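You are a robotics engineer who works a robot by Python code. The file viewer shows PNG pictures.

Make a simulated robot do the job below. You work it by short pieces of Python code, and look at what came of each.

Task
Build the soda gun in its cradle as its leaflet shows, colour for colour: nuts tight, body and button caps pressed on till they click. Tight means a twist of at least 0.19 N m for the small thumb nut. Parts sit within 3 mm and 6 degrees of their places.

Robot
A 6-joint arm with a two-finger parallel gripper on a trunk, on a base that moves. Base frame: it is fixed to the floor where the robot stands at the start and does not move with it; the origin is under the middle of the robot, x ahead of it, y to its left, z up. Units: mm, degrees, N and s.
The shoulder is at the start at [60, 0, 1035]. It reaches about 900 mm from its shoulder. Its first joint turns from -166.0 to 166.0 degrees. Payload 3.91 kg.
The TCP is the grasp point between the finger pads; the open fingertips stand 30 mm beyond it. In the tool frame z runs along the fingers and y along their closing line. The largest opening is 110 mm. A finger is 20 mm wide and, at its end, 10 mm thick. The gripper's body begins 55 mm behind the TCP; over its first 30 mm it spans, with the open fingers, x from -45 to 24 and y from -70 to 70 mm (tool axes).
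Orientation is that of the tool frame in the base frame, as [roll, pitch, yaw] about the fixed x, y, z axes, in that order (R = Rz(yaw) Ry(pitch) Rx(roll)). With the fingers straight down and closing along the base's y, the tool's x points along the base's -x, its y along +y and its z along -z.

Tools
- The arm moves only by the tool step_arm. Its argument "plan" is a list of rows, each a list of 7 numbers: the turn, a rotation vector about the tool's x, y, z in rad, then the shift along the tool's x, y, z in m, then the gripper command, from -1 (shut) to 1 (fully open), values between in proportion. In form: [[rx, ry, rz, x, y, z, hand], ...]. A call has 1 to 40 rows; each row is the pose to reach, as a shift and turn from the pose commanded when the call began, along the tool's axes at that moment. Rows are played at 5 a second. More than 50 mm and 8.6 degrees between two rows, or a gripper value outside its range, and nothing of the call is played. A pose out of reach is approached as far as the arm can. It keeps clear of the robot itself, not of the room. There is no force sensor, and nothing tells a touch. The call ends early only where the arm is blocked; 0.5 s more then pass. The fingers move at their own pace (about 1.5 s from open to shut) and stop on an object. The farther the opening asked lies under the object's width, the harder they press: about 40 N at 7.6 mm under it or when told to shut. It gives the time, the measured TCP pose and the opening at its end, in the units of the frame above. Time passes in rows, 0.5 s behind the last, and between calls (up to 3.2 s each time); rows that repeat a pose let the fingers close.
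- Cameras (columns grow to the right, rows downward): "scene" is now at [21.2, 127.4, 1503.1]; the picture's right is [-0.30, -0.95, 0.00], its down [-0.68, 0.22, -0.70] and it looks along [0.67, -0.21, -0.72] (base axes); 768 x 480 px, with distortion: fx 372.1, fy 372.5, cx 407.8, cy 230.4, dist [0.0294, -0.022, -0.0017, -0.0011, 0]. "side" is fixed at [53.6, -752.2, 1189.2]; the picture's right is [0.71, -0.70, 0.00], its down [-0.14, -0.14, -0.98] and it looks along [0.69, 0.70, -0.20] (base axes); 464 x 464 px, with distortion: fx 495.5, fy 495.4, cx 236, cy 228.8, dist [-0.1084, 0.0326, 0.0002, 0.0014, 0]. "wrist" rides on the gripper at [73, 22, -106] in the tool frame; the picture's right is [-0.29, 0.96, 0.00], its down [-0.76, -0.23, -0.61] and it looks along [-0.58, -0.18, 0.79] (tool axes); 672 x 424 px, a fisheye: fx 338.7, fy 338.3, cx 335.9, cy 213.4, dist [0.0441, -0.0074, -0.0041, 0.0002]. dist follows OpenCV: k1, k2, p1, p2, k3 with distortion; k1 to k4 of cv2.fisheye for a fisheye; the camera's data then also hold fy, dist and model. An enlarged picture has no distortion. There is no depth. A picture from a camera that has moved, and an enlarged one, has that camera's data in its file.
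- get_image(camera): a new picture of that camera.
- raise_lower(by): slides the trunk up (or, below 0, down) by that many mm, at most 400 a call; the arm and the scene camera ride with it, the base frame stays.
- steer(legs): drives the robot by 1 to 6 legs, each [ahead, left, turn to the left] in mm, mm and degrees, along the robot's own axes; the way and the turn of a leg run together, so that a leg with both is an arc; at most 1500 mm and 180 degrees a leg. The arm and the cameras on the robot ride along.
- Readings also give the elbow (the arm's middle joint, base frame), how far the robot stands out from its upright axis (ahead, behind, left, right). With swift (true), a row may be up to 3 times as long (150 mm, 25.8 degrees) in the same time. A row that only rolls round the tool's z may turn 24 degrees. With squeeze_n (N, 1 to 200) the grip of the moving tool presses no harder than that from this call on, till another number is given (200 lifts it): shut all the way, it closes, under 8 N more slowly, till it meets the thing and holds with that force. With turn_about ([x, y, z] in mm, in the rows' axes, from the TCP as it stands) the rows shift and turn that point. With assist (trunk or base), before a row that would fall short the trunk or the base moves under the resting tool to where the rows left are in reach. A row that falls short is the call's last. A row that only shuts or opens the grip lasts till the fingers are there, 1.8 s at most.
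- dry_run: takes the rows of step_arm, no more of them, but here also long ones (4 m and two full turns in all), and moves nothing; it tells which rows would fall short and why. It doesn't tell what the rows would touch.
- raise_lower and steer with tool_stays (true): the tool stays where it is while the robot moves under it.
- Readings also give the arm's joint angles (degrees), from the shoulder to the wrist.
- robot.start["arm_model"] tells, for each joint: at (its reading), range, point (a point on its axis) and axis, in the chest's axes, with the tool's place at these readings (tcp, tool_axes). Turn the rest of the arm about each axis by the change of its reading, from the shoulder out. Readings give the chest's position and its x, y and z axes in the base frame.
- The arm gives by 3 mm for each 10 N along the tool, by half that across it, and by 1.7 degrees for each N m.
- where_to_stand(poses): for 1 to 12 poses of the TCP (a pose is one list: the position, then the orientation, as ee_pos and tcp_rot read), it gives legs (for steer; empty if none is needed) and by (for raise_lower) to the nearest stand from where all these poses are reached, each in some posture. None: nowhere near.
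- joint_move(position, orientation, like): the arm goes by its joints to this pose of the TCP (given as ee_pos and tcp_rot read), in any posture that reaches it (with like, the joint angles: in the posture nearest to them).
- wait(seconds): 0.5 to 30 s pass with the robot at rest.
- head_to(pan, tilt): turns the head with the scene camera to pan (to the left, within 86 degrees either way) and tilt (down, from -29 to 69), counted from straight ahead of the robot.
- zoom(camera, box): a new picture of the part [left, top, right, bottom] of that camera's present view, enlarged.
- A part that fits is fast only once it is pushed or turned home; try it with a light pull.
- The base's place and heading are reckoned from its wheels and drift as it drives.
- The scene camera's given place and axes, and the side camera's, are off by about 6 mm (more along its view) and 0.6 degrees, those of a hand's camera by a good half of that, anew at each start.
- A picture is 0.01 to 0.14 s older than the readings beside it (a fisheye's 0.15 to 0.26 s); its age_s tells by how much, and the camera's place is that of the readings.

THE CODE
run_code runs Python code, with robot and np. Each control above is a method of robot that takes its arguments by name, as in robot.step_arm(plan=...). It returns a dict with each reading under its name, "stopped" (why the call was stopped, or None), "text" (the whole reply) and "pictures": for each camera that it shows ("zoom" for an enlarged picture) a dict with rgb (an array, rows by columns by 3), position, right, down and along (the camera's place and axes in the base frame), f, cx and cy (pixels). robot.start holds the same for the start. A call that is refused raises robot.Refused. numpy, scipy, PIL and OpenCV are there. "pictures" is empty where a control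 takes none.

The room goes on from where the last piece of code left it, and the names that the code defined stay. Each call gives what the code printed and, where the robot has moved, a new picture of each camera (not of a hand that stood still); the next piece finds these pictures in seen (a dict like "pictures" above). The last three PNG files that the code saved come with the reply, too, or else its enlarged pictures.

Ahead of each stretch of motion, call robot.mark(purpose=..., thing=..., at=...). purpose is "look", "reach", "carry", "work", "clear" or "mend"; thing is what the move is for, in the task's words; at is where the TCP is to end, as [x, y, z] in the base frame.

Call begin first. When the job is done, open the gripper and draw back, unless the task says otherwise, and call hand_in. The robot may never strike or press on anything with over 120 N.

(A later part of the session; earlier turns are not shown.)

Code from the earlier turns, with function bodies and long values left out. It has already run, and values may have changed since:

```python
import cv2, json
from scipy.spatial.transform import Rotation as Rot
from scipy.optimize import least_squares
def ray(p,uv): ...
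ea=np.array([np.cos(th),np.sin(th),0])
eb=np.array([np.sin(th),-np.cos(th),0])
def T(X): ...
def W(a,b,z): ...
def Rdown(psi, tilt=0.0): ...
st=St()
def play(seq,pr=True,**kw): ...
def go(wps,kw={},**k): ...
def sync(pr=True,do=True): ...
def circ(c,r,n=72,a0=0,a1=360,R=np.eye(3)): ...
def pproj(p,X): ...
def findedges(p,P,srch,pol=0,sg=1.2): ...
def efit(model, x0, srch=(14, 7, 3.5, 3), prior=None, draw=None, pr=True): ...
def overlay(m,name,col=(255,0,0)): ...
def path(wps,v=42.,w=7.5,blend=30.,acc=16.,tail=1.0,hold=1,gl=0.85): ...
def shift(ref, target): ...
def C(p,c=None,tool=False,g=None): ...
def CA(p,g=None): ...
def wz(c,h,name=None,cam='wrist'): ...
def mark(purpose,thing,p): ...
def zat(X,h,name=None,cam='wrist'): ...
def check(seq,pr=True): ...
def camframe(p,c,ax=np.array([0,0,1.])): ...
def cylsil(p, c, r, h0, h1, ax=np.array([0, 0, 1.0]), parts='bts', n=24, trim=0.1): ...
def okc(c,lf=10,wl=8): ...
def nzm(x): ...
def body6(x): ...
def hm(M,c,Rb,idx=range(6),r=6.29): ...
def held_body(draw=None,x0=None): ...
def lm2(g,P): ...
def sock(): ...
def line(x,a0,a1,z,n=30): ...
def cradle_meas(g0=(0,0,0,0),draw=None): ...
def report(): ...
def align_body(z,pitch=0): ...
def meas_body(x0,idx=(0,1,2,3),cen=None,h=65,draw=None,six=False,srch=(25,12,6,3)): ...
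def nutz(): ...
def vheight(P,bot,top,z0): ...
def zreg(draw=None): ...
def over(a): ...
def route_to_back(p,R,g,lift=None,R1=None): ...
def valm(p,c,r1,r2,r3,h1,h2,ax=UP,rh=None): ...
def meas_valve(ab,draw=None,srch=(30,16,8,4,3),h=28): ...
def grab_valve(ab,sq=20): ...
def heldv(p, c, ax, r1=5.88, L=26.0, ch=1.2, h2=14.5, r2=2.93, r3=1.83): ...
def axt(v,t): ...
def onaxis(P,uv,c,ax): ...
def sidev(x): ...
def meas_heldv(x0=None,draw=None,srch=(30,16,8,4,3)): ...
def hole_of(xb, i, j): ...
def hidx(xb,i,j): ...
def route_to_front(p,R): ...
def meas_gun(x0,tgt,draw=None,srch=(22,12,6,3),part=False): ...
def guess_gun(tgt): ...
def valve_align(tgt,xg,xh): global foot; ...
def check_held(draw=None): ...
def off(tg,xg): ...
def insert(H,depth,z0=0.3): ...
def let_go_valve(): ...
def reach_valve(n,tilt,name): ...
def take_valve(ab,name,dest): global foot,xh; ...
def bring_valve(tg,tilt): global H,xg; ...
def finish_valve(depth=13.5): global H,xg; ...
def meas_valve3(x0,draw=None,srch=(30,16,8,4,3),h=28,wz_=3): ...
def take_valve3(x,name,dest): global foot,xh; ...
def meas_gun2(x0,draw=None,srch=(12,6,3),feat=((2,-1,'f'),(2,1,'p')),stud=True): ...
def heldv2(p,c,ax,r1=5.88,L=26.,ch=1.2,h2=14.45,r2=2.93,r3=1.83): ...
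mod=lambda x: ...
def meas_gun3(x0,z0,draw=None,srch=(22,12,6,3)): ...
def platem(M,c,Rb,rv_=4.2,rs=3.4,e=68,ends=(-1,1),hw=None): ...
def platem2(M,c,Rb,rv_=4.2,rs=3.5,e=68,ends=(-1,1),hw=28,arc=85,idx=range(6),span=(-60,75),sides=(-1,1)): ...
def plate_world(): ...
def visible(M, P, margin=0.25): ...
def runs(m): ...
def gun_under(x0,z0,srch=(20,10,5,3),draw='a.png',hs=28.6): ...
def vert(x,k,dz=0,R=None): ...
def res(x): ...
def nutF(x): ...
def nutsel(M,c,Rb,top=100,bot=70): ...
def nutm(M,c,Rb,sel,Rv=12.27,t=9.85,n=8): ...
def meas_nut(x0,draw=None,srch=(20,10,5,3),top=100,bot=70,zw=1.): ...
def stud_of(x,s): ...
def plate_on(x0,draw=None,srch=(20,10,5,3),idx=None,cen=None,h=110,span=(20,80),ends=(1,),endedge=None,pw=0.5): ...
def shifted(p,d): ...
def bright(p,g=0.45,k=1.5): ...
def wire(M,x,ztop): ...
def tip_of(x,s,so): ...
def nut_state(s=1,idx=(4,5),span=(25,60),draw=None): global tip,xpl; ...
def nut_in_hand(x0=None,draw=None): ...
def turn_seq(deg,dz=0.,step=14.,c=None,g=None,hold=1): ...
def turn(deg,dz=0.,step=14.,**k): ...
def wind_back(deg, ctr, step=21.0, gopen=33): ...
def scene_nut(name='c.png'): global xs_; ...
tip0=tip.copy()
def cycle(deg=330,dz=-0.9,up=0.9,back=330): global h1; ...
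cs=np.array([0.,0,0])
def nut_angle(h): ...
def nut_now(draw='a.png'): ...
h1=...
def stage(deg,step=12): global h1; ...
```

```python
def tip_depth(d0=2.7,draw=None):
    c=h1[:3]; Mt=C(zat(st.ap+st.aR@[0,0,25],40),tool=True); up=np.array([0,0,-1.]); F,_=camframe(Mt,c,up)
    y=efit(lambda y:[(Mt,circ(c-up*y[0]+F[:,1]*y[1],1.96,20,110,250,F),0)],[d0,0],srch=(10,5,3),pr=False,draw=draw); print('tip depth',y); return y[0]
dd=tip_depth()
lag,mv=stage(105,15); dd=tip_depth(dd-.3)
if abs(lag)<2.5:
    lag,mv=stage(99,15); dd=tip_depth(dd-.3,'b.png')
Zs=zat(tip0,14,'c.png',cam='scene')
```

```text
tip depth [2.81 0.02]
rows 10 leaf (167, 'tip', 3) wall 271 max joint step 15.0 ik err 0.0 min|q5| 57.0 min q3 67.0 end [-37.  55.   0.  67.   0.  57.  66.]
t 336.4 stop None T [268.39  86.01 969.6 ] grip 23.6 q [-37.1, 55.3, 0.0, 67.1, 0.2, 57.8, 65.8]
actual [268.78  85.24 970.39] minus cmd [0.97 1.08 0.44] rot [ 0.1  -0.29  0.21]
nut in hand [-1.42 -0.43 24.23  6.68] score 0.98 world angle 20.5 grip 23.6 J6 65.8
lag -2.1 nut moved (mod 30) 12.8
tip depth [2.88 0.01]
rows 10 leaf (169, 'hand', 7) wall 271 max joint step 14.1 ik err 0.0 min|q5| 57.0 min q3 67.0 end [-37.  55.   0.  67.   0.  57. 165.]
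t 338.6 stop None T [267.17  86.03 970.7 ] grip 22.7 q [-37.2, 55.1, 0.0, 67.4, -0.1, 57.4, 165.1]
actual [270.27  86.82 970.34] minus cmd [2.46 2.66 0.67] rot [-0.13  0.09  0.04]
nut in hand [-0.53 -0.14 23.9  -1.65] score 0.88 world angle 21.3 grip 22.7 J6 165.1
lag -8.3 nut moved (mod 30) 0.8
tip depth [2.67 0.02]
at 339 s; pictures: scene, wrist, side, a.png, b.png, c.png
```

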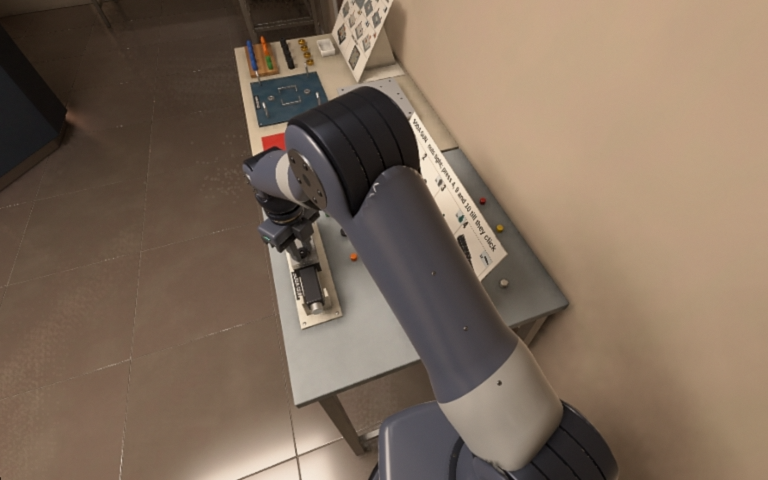

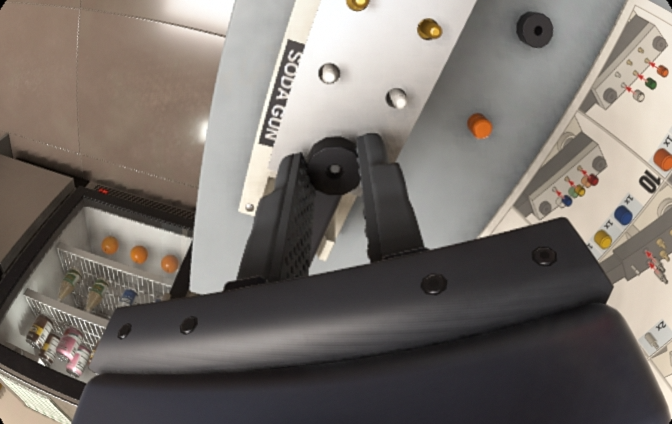

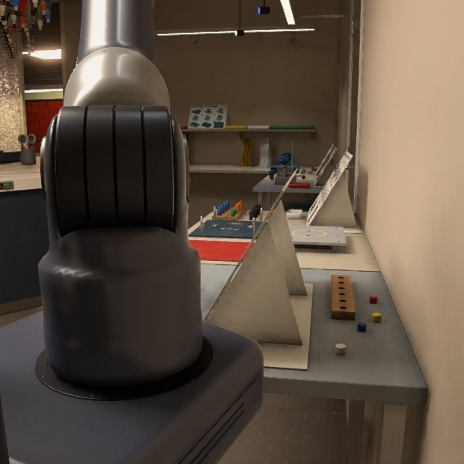

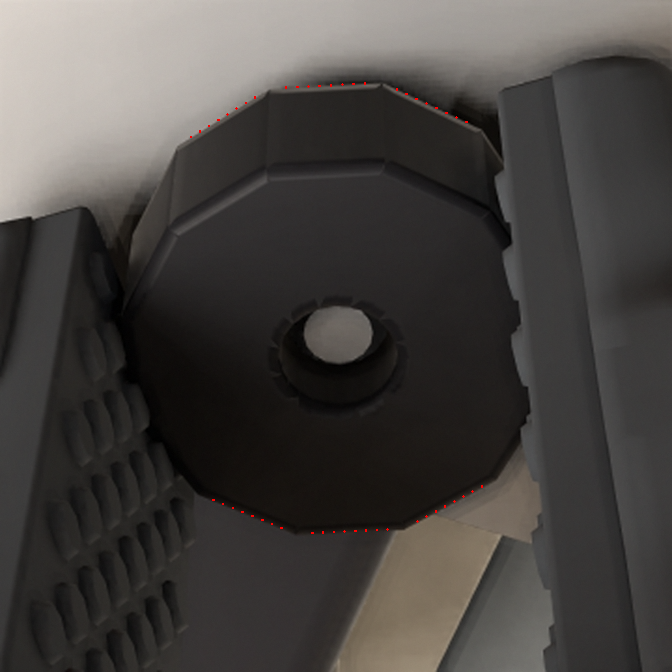

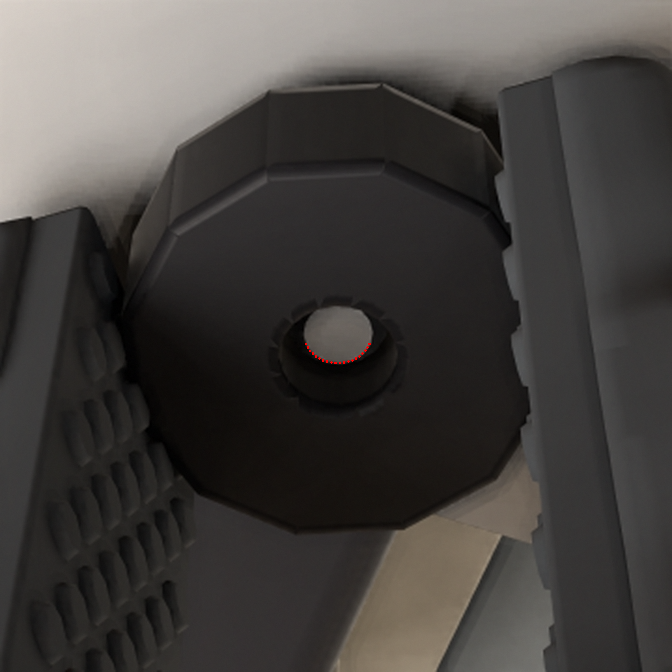

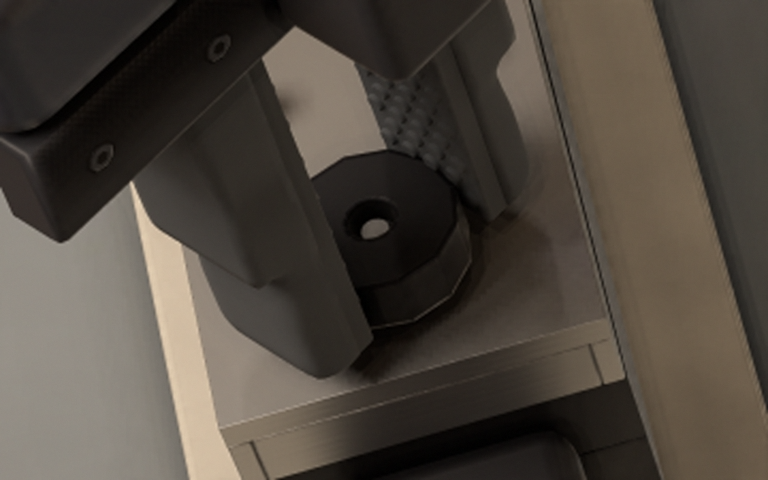

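```python
def shots():
    return [CA(wz(c_,h_)) for c_,h_ in (([520,90],70),([270,110],60),([130,260],70),([610,190],55))]
def rel_rot(A,B):
    # small camera rotation and shift between two sets of enlarged pictures (features on the far scene)
    D1=[];D2=[]
    for p,q in zip(A,B):
        g1=cv2.cvtColor(p['rgb'],cv2.COLOR_RGB2GRAY); g2=cv2.cvtColor(q['rgb'],cv2.COLOR_RGB2GRAY)
        pts=cv2.goodFeaturesToTrack(g1,60,0.05,14)
        if pts is None: continue
        p2,s_,e=cv2.calcOpticalFlowPyrLK(g1,g2,pts,None,winSize=(31,31),maxLevel=3)
        ok=s_[:,0]==1; print(len(pts),np.median((p2-pts)[ok,0],0))
        for u,v in zip(pts[ok,0],p2[ok,0]):
            for pp,uu,L in((p,u,D1),(p,v,D2)):
                L.append(st.aR.T@ray(pp,uu)[1] if False else ray(pp,uu)[1])
    return np.array(D1),np.array(D2)
A=shots(); RA=st.aR.copy(); camA=np.array(A[0]['position'])
mark('clear','thumb nut',st.cp+[0,0,30])
play([(st.cp,st.cR,33)]*2); sync(do=False)
B=shots(); D1,D2=rel_rot(A,B)
# features: table plane z=841 or the floor z=0, rough depth is enough
def depth(d):
    X=camA+d*((841-camA[2])/d[2]) if d[2]<-0.05 else camA+d*1500
    t=T(X); return np.linalg.norm(X-camA) if (0<t[1]<270 and 0<t[0]<600) else (250 if t[1]>=270 else 1500)
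X=np.array([camA+d*depth(d) for d in D1])
def res(x):
    v=Rot.from_rotvec(x[:3],degrees=True).inv().apply(X-camA-x[3:]); v/=np.linalg.norm(v,axis=1)[:,None]; return ((v-D2/np.linalg.norm(D2,axis=1)[:,None])*339).ravel()
s=least_squares(res,np.zeros(6),loss='cauchy',f_scale=0.2); print('camera turned (tool axes)',RA.T@s.x[:3],'shift',s.x[3:],np.median(np.abs(s.fun)))
h1=nut_now()
```

```text
t 339.8 stop None T [268.49  86.57 969.  ] grip 32.9 q [-37.2, 55.2, 0.0, 67.4, -0.1, 57.4, 165.2]
actual [267.97  85.05 969.12] minus cmd [ 0.16  0.89 -0.55] rot [-0.09  0.02 -0.08]
39 [ 5.69 -1.64]
41 [-0.2 -0.3]
60 [1.64 0.36]
60 [ 6.8  -0.56]
camera turned (tool axes) [ 0.   -0.08  0.11] shift [-0.11 -0.05 -0.99] 0.011913981684302188
actual [267.97  85.05 969.12] minus cmd [ 0.16  0.89 -0.55] rot [-0.09  0.02 -0.08]
nut in hand [-0.29  0.1  22.89 28.31] score 0.89 world angle 21.4 grip 32.9 J6 165.2
at 340 s; pictures: scene, wrist, side, a.png
```

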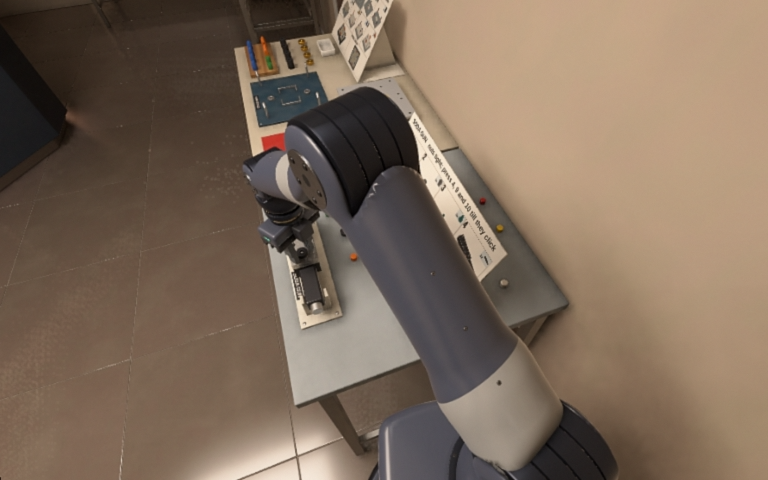

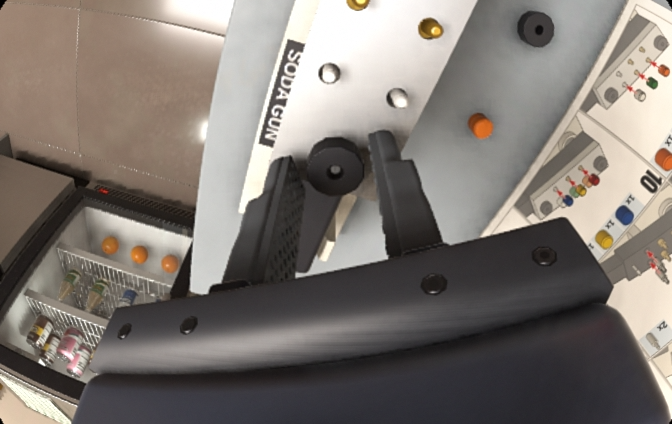

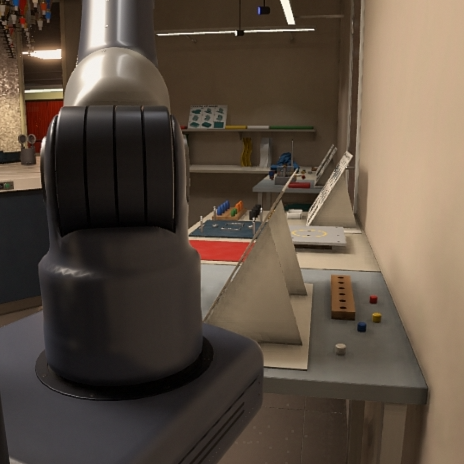

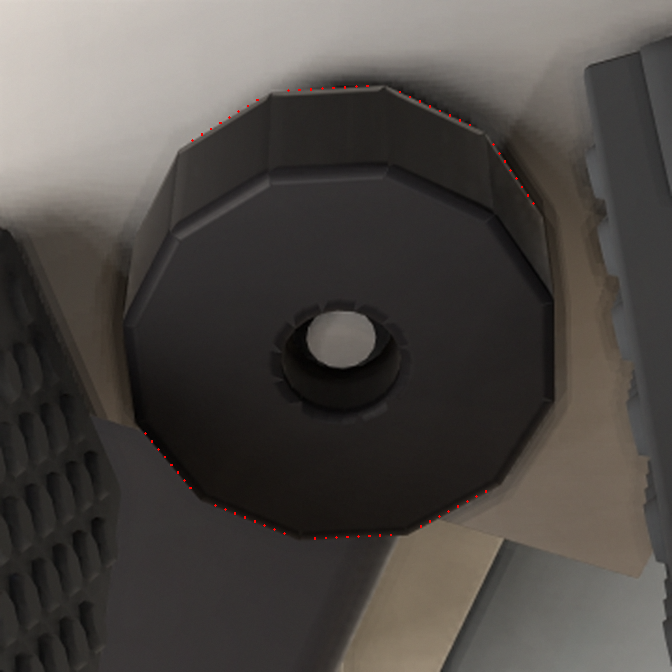

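```python
mark('work','thumb nut',st.cp-[0,0,1.8])
R1=st.cR@Rot.from_rotvec([0,0,-16.7],degrees=True).as_matrix(); p1=st.cp+st.cR@np.array([-0.29,0.1,0])-[0,0,1.8]
go([(p1,R1,33)],hold=0)
play([(st.cp,st.cR,0)],squeeze_n=55)
h1=nut_now(); A0=shots()
seq=[(st.cp,st.cR@Rot.from_rotvec([0,0,a],degrees=True).as_matrix(),0) for a in (3,7,10,12,13)]
R0=st.cR.copy(); RA=st.aR.copy(); camA=np.array(A0[0]['position'])
play(seq); h1=nut_now(); A=shots(); RA=st.aR.copy(); camA=np.array(A[0]['position'])
Zs=zat(tip0,14,'c.png',cam='scene')
```

```text
t 341.8 stop None T [267.65  84.79 967.8 ] grip 32.9 q [-37.2, 55.5, 0.0, 67.2, 0.1, 57.4, 148.1]
t 342.3 stop None T [268.91  87.21 966.4 ] grip 23.8 q [-37.2, 55.6, 0.0, 67.2, 0.0, 57.3, 148.2]
actual [268.26  85.41 966.29] minus cmd [ 0.61  1.   -1.59] rot [-0.02 -0.26  0.22]
nut in hand [-0.71 -0.14 19.82 15.15] score 0.72 world angle 21.2 grip 23.8 J6 148.2
t 343.6 stop None T [266.89  86.44 966.4 ] grip 23.2 q [-37.2, 55.4, 0.0, 67.6, 0.0, 56.9, 161.4]
actual [268.26  86.27 966.58] minus cmd [ 0.62  1.85 -1.3 ] rot [-0.05  0.04  0.07]
nut in hand [-0.13 -0.15 19.71  3.34] score 0.77 world angle 22.6 grip 23.2 J6 161.4
at 344 s; pictures: scene, wrist, side, a.png, c.png
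```

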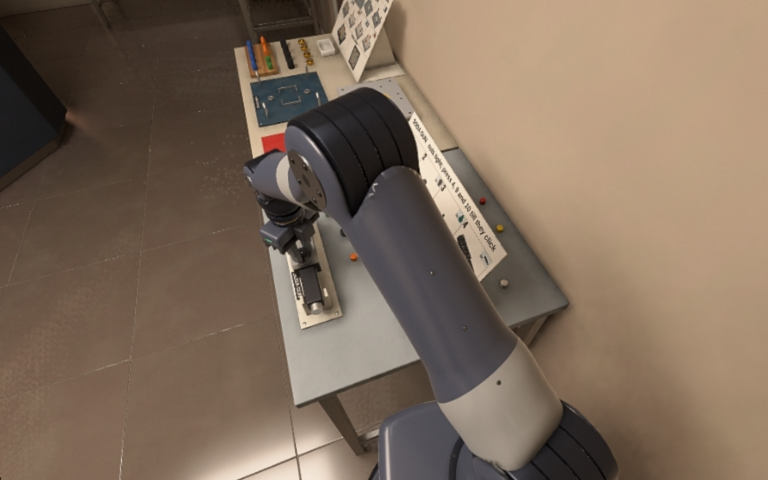

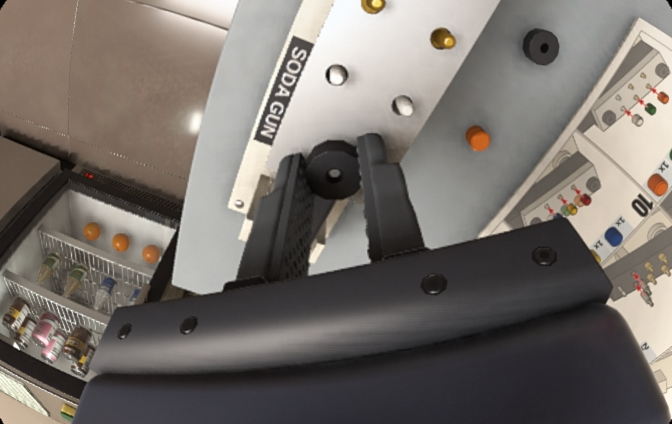

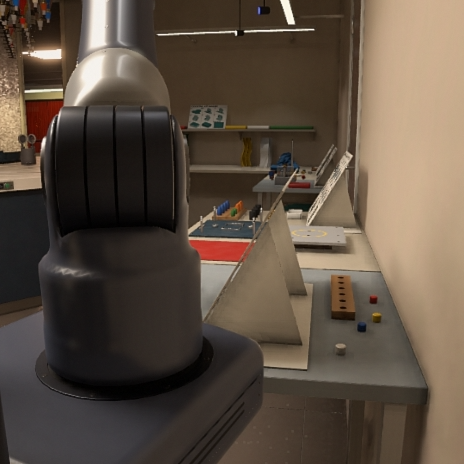

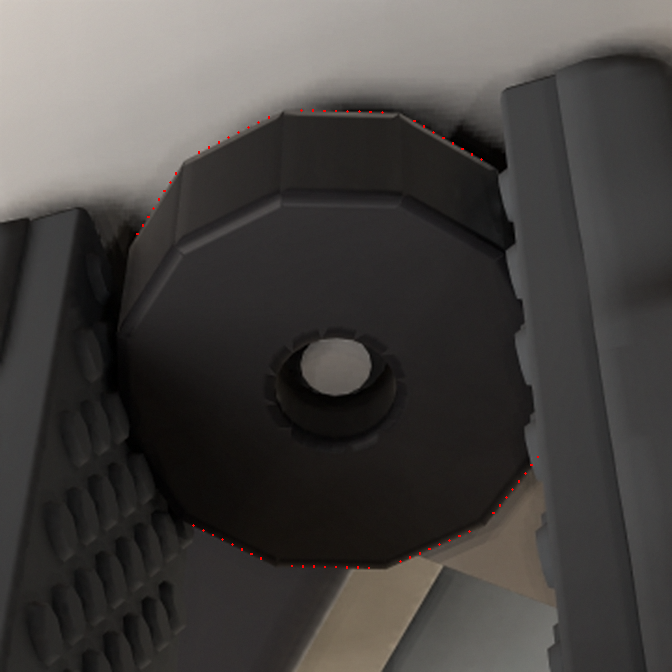

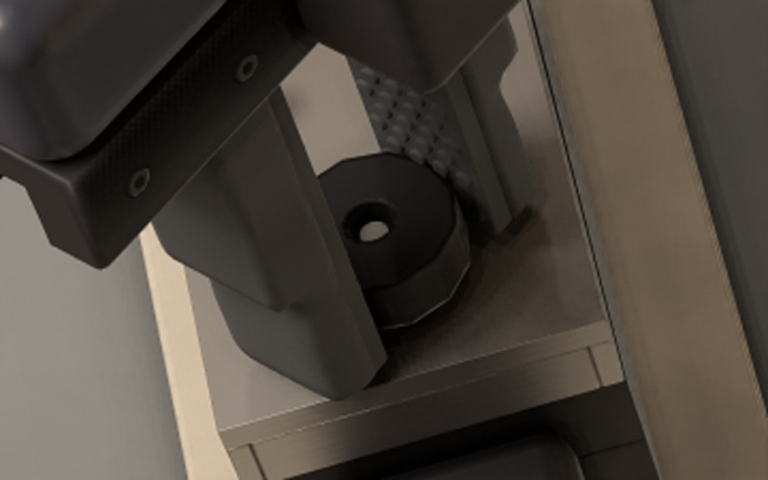

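```python
def springback(A,B,camA,RA):
    D1,D2=rel_rot(A,B)
    def depth(d):
        X=camA+d*((841-camA[2])/d[2]) if d[2]<-0.05 else camA+d*1500
        t=T(X); return np.linalg.norm(X-camA) if (0<t[1]<270 and 0<t[0]<600) else (250 if t[1]>=270 else 1500)
    X=np.array([camA+d*depth(d) for d in D1])
    def res(x):
        v=Rot.from_rotvec(x[:3],degrees=True).inv().apply(X-camA-x[3:]); v/=np.linalg.norm(v,axis=1)[:,None]; return ((v-D2/np.linalg.norm(D2,axis=1)[:,None])*339).ravel()
    s=least_squares(res,np.zeros(6),loss='cauchy',f_scale=0.2); print('camera turned (tool axes)',RA.T@s.x[:3],'shift',s.x[3:],np.median(np.abs(s.fun)))
mark('clear','thumb nut',st.cp+[0,0,30])
play([(st.cp,st.cR,33)]*2); sync(do=False)
B=shots(); springback(A,B,camA,RA); h1=nut_now(); dd=tip_depth()
```

```text
t 344.3 stop None T [267.36  86.28 966.5 ] grip 33.1 q [-37.2, 55.5, 0.0, 67.4, 0.0, 57.1, 161.4]
actual [268.79  86.18 966.7 ] minus cmd [ 1.15  1.76 -1.18] rot [-0.09 -0.04  0.04]
37 [  4.19 -14.64]
37 [-4.64  5.89]
60 [18.77  7.85]
60 [  7.94 -15.67]
camera turned (tool axes) [-0.09 -0.3   1.05] shift [ 1.6   0.17 -0.48] 0.03650950648259514
actual [268.79  86.18 966.7 ] minus cmd [ 1.15  1.76 -1.18] rot [-0.09 -0.04  0.04]
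nut in hand [-0.55 -0.67 19.91  2.23] score 0.86 world angle 21.5 grip 33.1 J6 161.4
tip depth [2.67 0.02]
at 344 s; pictures: scene, wrist, side, a.png
```

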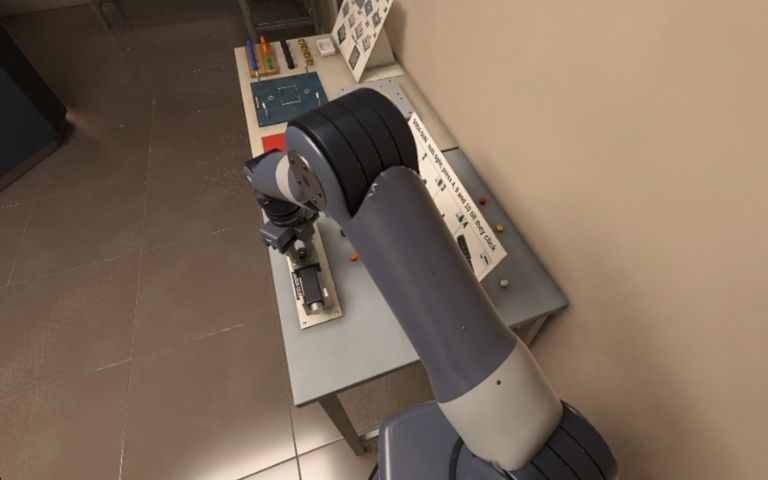

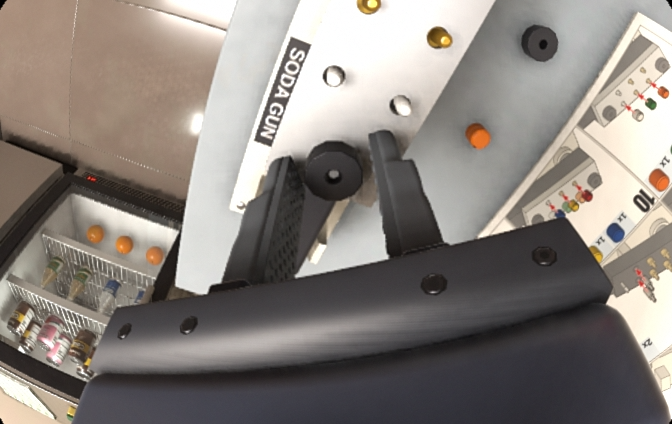

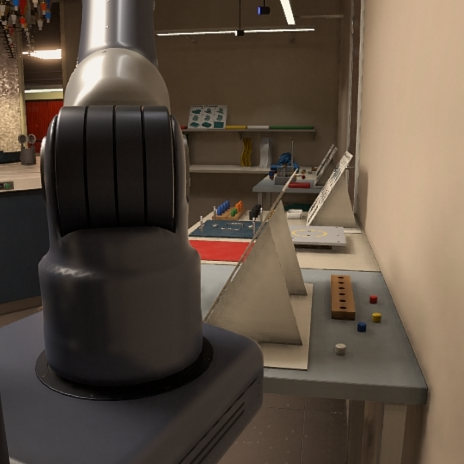

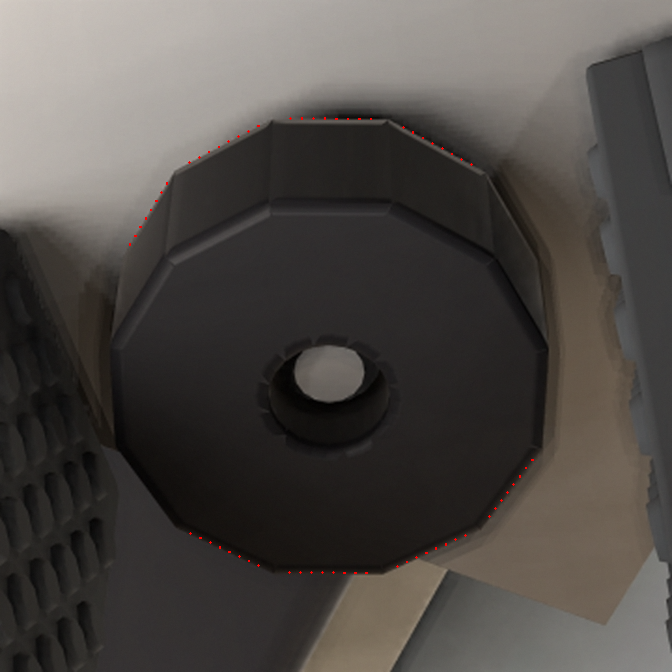

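```python
def psi_of(R): 
    f=-R[:,0]; return np.degrees(np.arctan2(f@eb,f@ea))
print(psi_of(st.cR))
def nutm(M,c,Rb,sel,Rv=12.52,t=10.05,n=8):
    o=[]
    for k,b in sel:
        v0=Rb@np.array([np.cos(k*np.pi/6),np.sin(k*np.pi/6),0]); v1=Rb@np.array([np.cos((k+1)*np.pi/6),np.sin((k+1)*np.pi/6),0])
        o.append((M,c+Rv*(v0+(v1-v0)*np.linspace(.15,.85,n)[:,None])-b*t*Rb[:,2],0))
    return o
pgN=W(370,192.5,874); pre=pgN+[0,0,30]
seq=path([(st.cp+[0,0,32],Rdown(125),33),(W(330,150,1002),Rdown(55),36),(W(368,190,975),Rdown(8),36),(pre+[0,0,30],Rdown(-1.5),36),(pre,Rdown(-1.5),36)],hold=2,blend=12,w=8.2); cc=check(seq)
print([np.r_[T(s[0]),psi_of(s[1])].round() for s in seq][::2])
if okc(cc):
    mark('reach','thumb nut',pgN); play(seq); sync(do=False)
    xn=meas_nut(np.array([370.5,192.5,852.5,13.5]),'a.png',srch=(45,30,16,8,4,3),zw=.3)
    z=zat(W(336,85,925),45,'c.png',cam='scene')
```

```text
139.30000000000004
rows 25 leaf (25, 'tip', 24) wall 271 max joint step 9.0 ik err 0.0 min|q5| 57.0 min q3 46.0 end [-24.  72.   0.  46.   0.  62.   8.]
[array([268.,  84., 971., 138.]), array([268.,  85., 997., 126.]), array([ 281.,   98., 1000.,  110.]), array([ 295.,  113., 1001.,   94.]), array([ 309.,  128., 1001.,   78.]), array([ 324.,  143., 1002.,   62.]), array([337., 158., 997.,  46.]), array([350., 171., 988.,  30.]), array([363., 185., 978.,  14.]), array([370., 192., 939.,  -0.]), array([370., 192., 909.,  -2.]), array([370., 192., 904.,  -2.]), array([370., 192., 904.,  -2.])]
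t 349.4 stop None T [370.35 195.19 903.2 ] grip 36.2 q [-24.3, 71.5, 0.0, 46.6, -0.1, 61.7, 7.6]
actual [370.54 193.36 901.93] minus cmd [ 0.54  0.86 -2.07] rot [-0.12  0.15  0.15]
fit [372.   191.95 851.18  16.4 ] med res 0.33 n 81 / 81
at 349 s; pictures: scene, wrist, side, a.png, c.png
```

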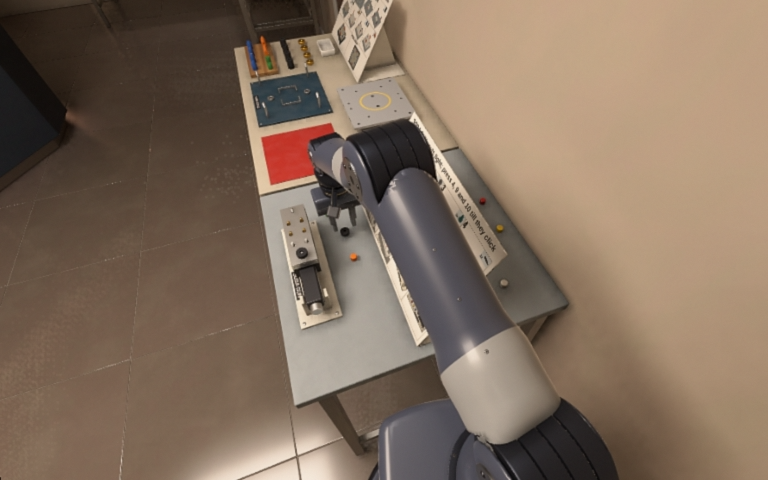

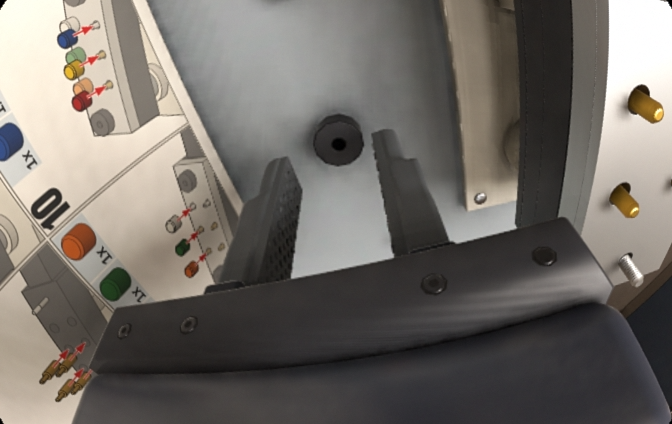

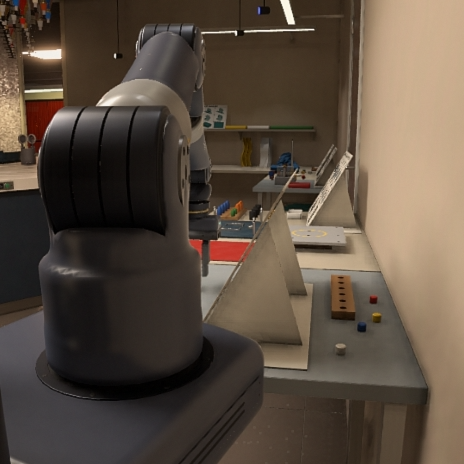

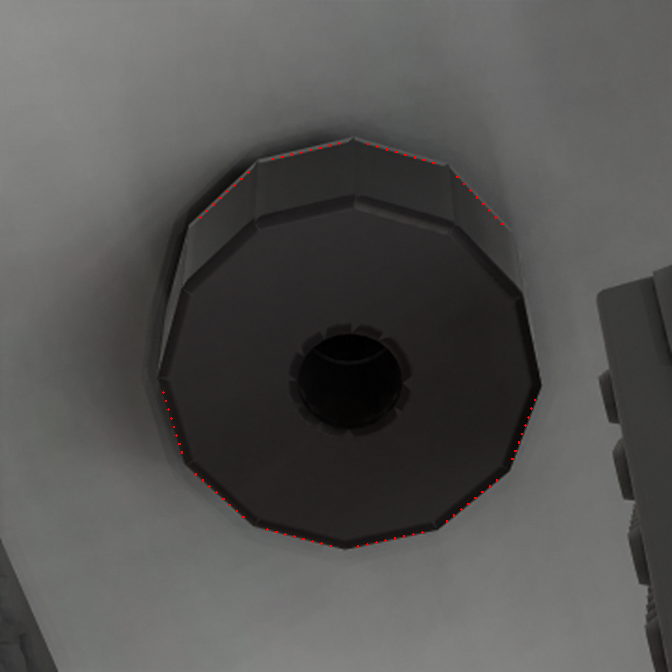

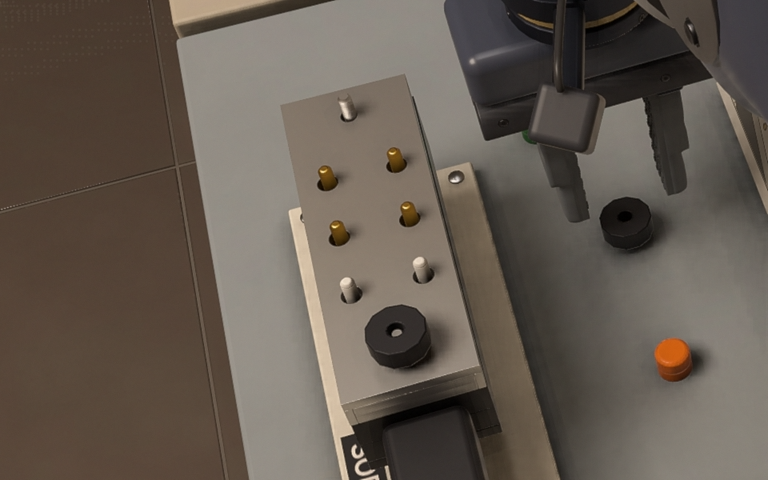

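```python
psi=(xn[3]+15-90+15)%30-15; print('psi',psi)
Rp=Rdown(psi,0); pg=shift([0,0,22],W(*xn[:3]))
go([(pg+[0,0,14],Rp,34),(pg,Rp,33)],hold=1,blend=5); sync(do=False)
xn2=meas_nut(xn,None,srch=(36,20,10,5,3),top=110,bot=60,zw=.3); d=st.aR.T@(W(*xn2[:3])-st.ap); print('in tool',d)
if abs(d[0])<2.5 and abs(d[1])<2:
    p=st.cp+st.cR@(d*[1,1,0])*0.8*(np.hypot(d[0],d[1])>0.8)
    play([(p,st.cR,33)]*int(np.hypot(d[0],d[1])>0.8)+[(p,st.cR,0)],squeeze_n=25)
    xPl=np.array([336.5,84.3,932.0,179.5]); S1=stud_of(xPl,-1); psi0=-30
    hov=S1+[0,0,12+26+14.5+22]
    mark('carry','thumb nut',S1+[0,0,14.5+22])
    seq=path([(st.cp+[0,0,60],None,None),(W(376,180,1000),Rdown(-10),None),(hov+[0,0,8],Rdown(psi0),None),(hov,Rdown(psi0),None)],hold=2,blend=14,w=8.2); cc=check(seq)
    print([T(s[0]).round() for s in seq][::2])
    if okc(cc):
        play(seq); h1=nut_now('b.png')
        xpl,M=plate_on(xPl,'a.png',idx=(0,1),span=(-72,-15),ends=(-1,),cen=-45)
        Zs=zat(S1+[0,0,30],14,'c.png',cam='scene')
```

```text
psi 1.4038140887411927
t 350.7 stop None T [372.54 195.34 874.6 ] grip 32.8 q [-24.3, 74.9, 0.0, 44.5, -0.1, 60.6, 10.4]
actual [372.68 193.72 875.86] minus cmd [1.27 2.68 0.62] rot [-0.2  -0.17  0.33]
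fit [370.96 193.04 852.37  16.27] med res 0.1 n 64 / 65
in tool [ 1.67  0.73 23.49]
t 351.7 stop None T [371.47 192.81 876.9 ] grip 23.1 q [-24.4, 74.8, 0.0, 44.8, 0.1, 60.5, 10.4]
rows 13 leaf (40, 'tip', 0) wall 271 max joint step 7.6 ik err 0.0 min|q5| 60.0 min q3 19.0 end [-33.  76.   0.  19.   0.  85. -12.]
[array([370., 190., 882.]), array([371., 190., 937.]), array([ 380.,  167., 1002.]), array([ 398.,  105., 1011.]), array([ 404.,   84., 1011.]), array([ 404.,   84., 1006.]), array([ 404.,   84., 1006.])]
t 354.4 stop None T [ 404.27   85.48 1005.1 ] grip 23.0 q [-32.8, 75.6, 0.0, 19.0, 0.2, 85.5, -12.1]
actual [ 404.06   85.64 1004.33] minus cmd [-0.44  1.93 -2.17] rot [ 0.06 -0.23 -0.15]
nut in hand [ 1.06 -0.15 22.95 15.2 ] score 0.97 world angle 15.4 grip 23.0 J6 -12.1
fit [335.32  85.38 931.06 179.47] med res 0.14 n 141 / 141
at 354 s; pictures: scene, wrist, side, b.png, a.png, c.png
```

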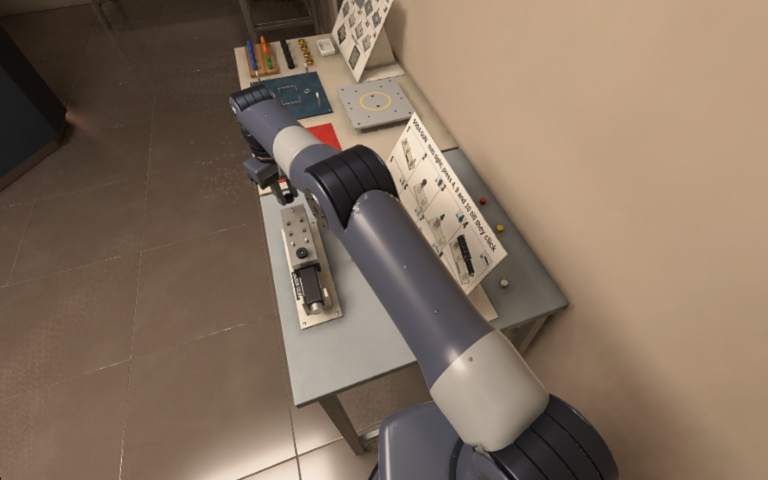

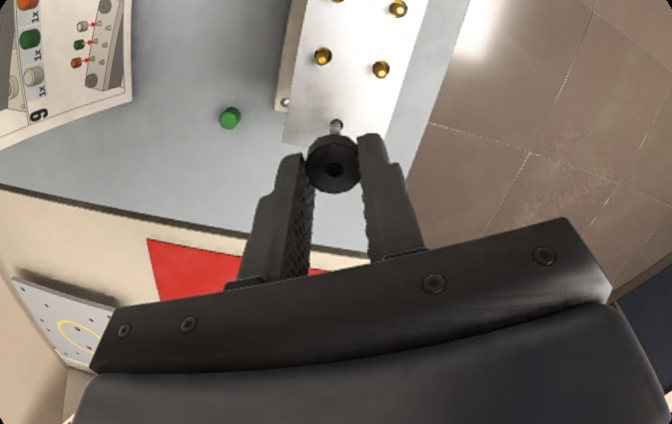

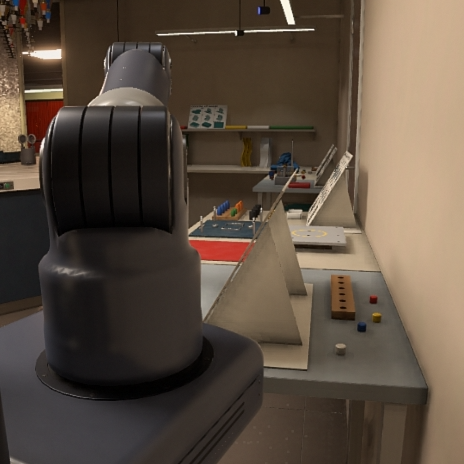

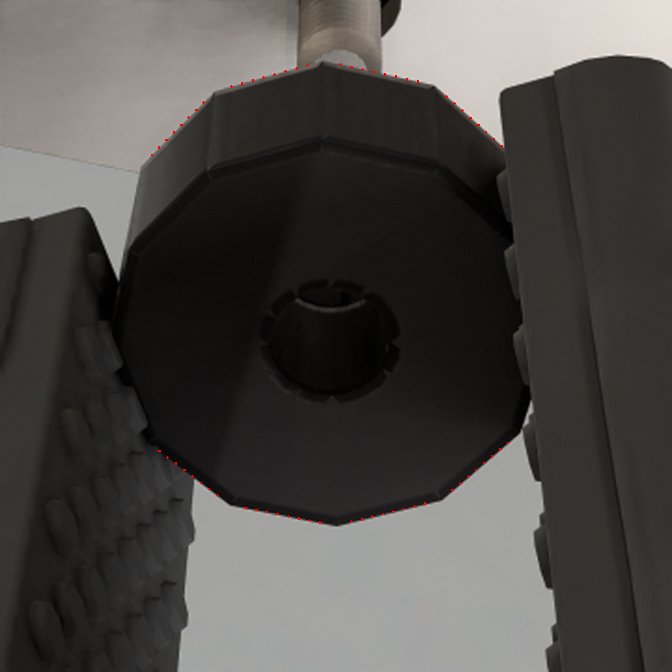

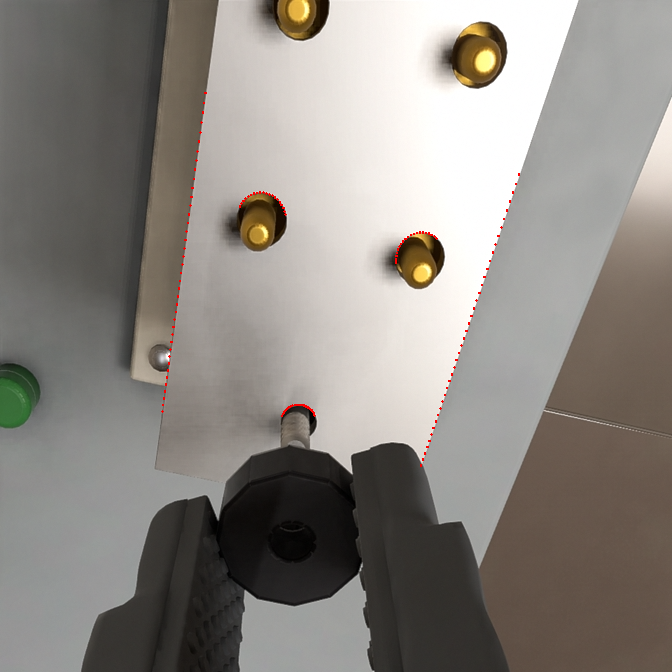

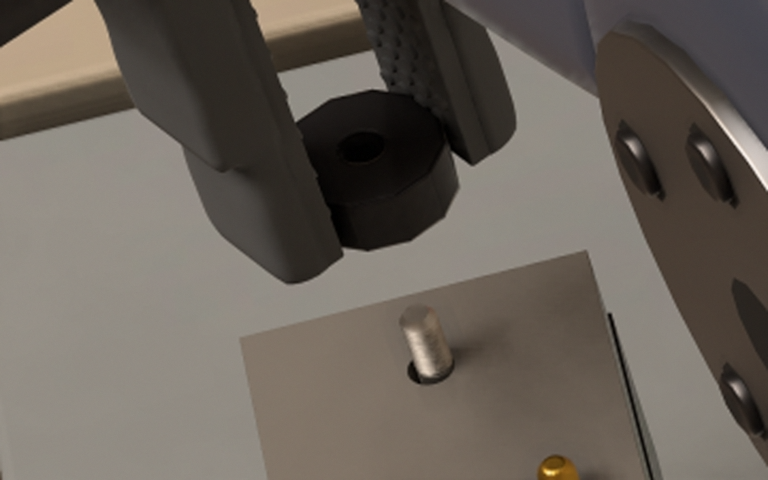

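```python
S=stud_of(xpl,-1); Ms=CA(zat(S+[0,0,6],25)); F,_=camframe(Ms,S)
ys=efit(lambda y:[(Ms,circ(S+y[0]*ea+y[1]*eb+[0,0,12],1.96,10,-50,50,F),0)]+cylsil(Ms,S+y[0]*ea+y[1]*eb,2.93,3,9.5,parts='s'),[0.45,0.5],srch=(8,5,3),prior=lambda y:[(y[0]-.45)*3],draw='b.png')
soff=np.array([ys[0],ys[1],12.]); nutc=h1[:3].copy(); tip=tip_of(xpl,-1,soff); print('nut-tip',T(st.ap+st.aR@nutc)-T(tip))
if np.hypot(ys[0],ys[1])<1.1:
    go([(shift(nutc,tip+[0,0,17.5]),None,None)],v=10,hold=2)
    sync(do=False); xpl,M=plate_on(xpl,'a.png',idx=(0,1),span=(-60,-15),ends=(),cen=-45)
    tip=tip_of(xpl,-1,soff); d=T(st.ap+st.aR@nutc)-T(tip); print('nut-tip',d)
```

```text
fit [0.9  0.58] med res 0.51 n 34 / 35
nut-tip [-1.1   0.93 38.32]
t 355.9 stop None T [406.13  84.68 985.2 ] grip 23.0 q [-32.9, 77.3, 0.0, 19.0, 0.2, 83.8, -12.0]
actual [405.06  84.61 985.96] minus cmd [-0.53  1.84  0.28] rot [ 0.04 -0.28 -0.16]
fit [334.92  85.31 932.55 179.47] med res 0.11 n 121 / 121
nut-tip [ 0.29 -0.02 18.46]
at 356 s; pictures: scene, wrist, side, b.png, a.png
```

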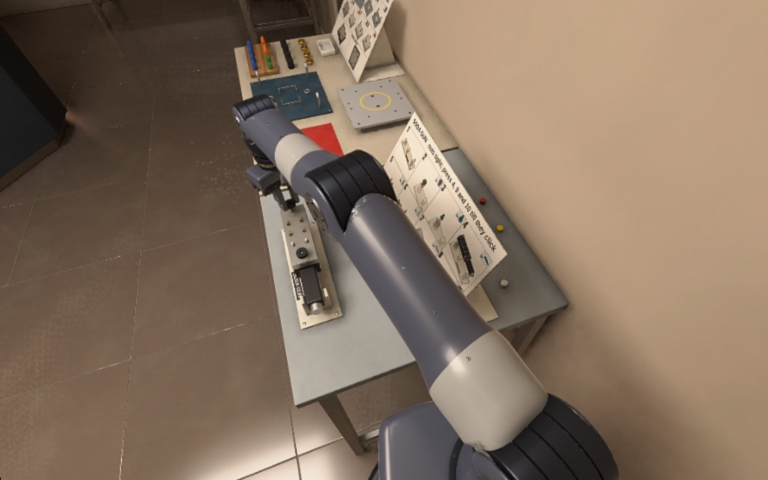

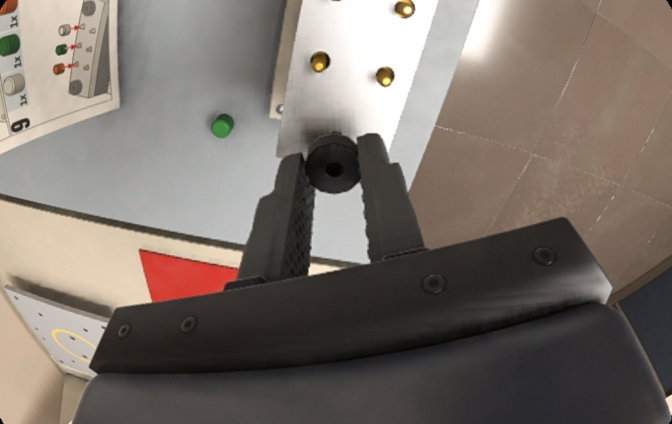

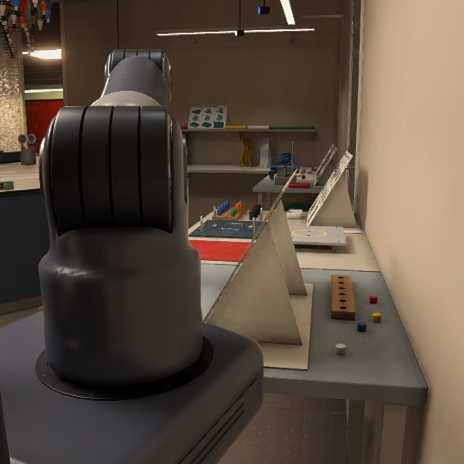

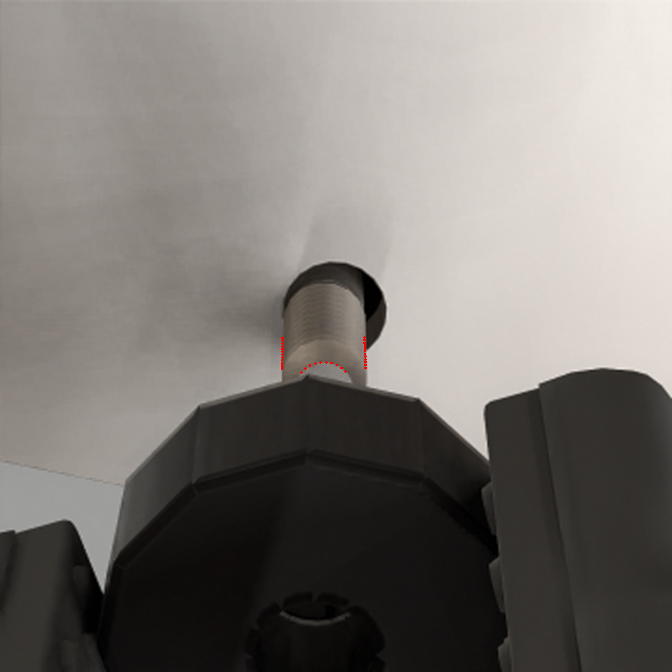

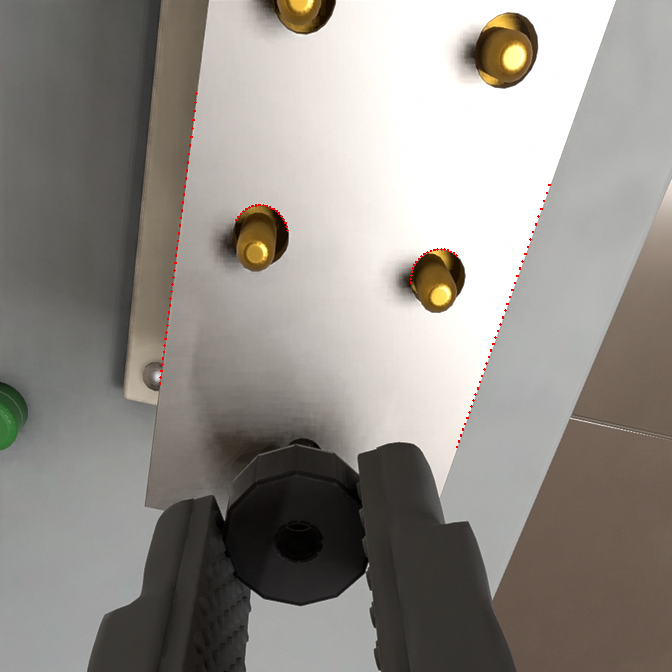

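```python
def nut_rel():
    global xpl,tip
    sync(do=False); xpl,M=plate_on(xpl,None,idx=(0,1),span=(-55,-15),ends=(),cen=-45)
    tip=tip_of(xpl,-1,soff); d=T(st.ap+st.aR@nutc)-T(tip); print('nut-tip',d); return d
soff=np.array([0.65,0.6,12.])
p0=st.cp-0.45*ea-[0,0,2]
go([(p0,None,None),(p0-[0,0,6],None,None)],v=3,blend=.3,hold=1); d=nut_rel()
if d[2]<12:
    go([(st.cp-d[0]*0.6*ea-d[1]*0.6*eb-[0,0,d[2]-5.0],None,None)],v=3,hold=1); d=nut_rel()
h1=nut_now(); dd=tip_depth(6.5,'b.png')
```

```text
t 357.0 stop None T [405.33  83.9  976.6 ] grip 23.0 q [-32.9, 78.0, 0.0, 19.1, 0.2, 83.1, -12.0]
actual [405.14  84.12 976.38] minus cmd [ 0.    1.34 -1.3 ] rot [ 0.01 -0.33 -0.21]
fit [334.57  85.2  930.31 179.46] med res 0.08 n 121 / 121
nut-tip [ 0.96 -0.39 11.12]
t 357.9 stop None T [405.41  83.96 974.5 ] grip 22.4 q [-32.9, 78.1, 0.0, 19.6, 0.2, 82.2, -12.0]
actual [405.98  83.36 973.21] minus cmd [1.41 0.35 1.66] rot [ 0.06  0.08 -0.2 ]
fit [335.71  84.71 931.39 179.19] med res 0.11 n 121 / 121
nut-tip [ 0.82 -0.35  6.87]
actual [405.98  83.36 973.21] minus cmd [1.41 0.35 1.66] rot [ 0.06  0.08 -0.2 ]
nut in hand [ 1.74 -0.14 22.74 10.29] score 0.96 world angle 10.5 grip 22.4 J6 -12.0
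tip depth [6.79 0.01]
at 358 s; pictures: scene, wrist, side, a.png, b.png
```

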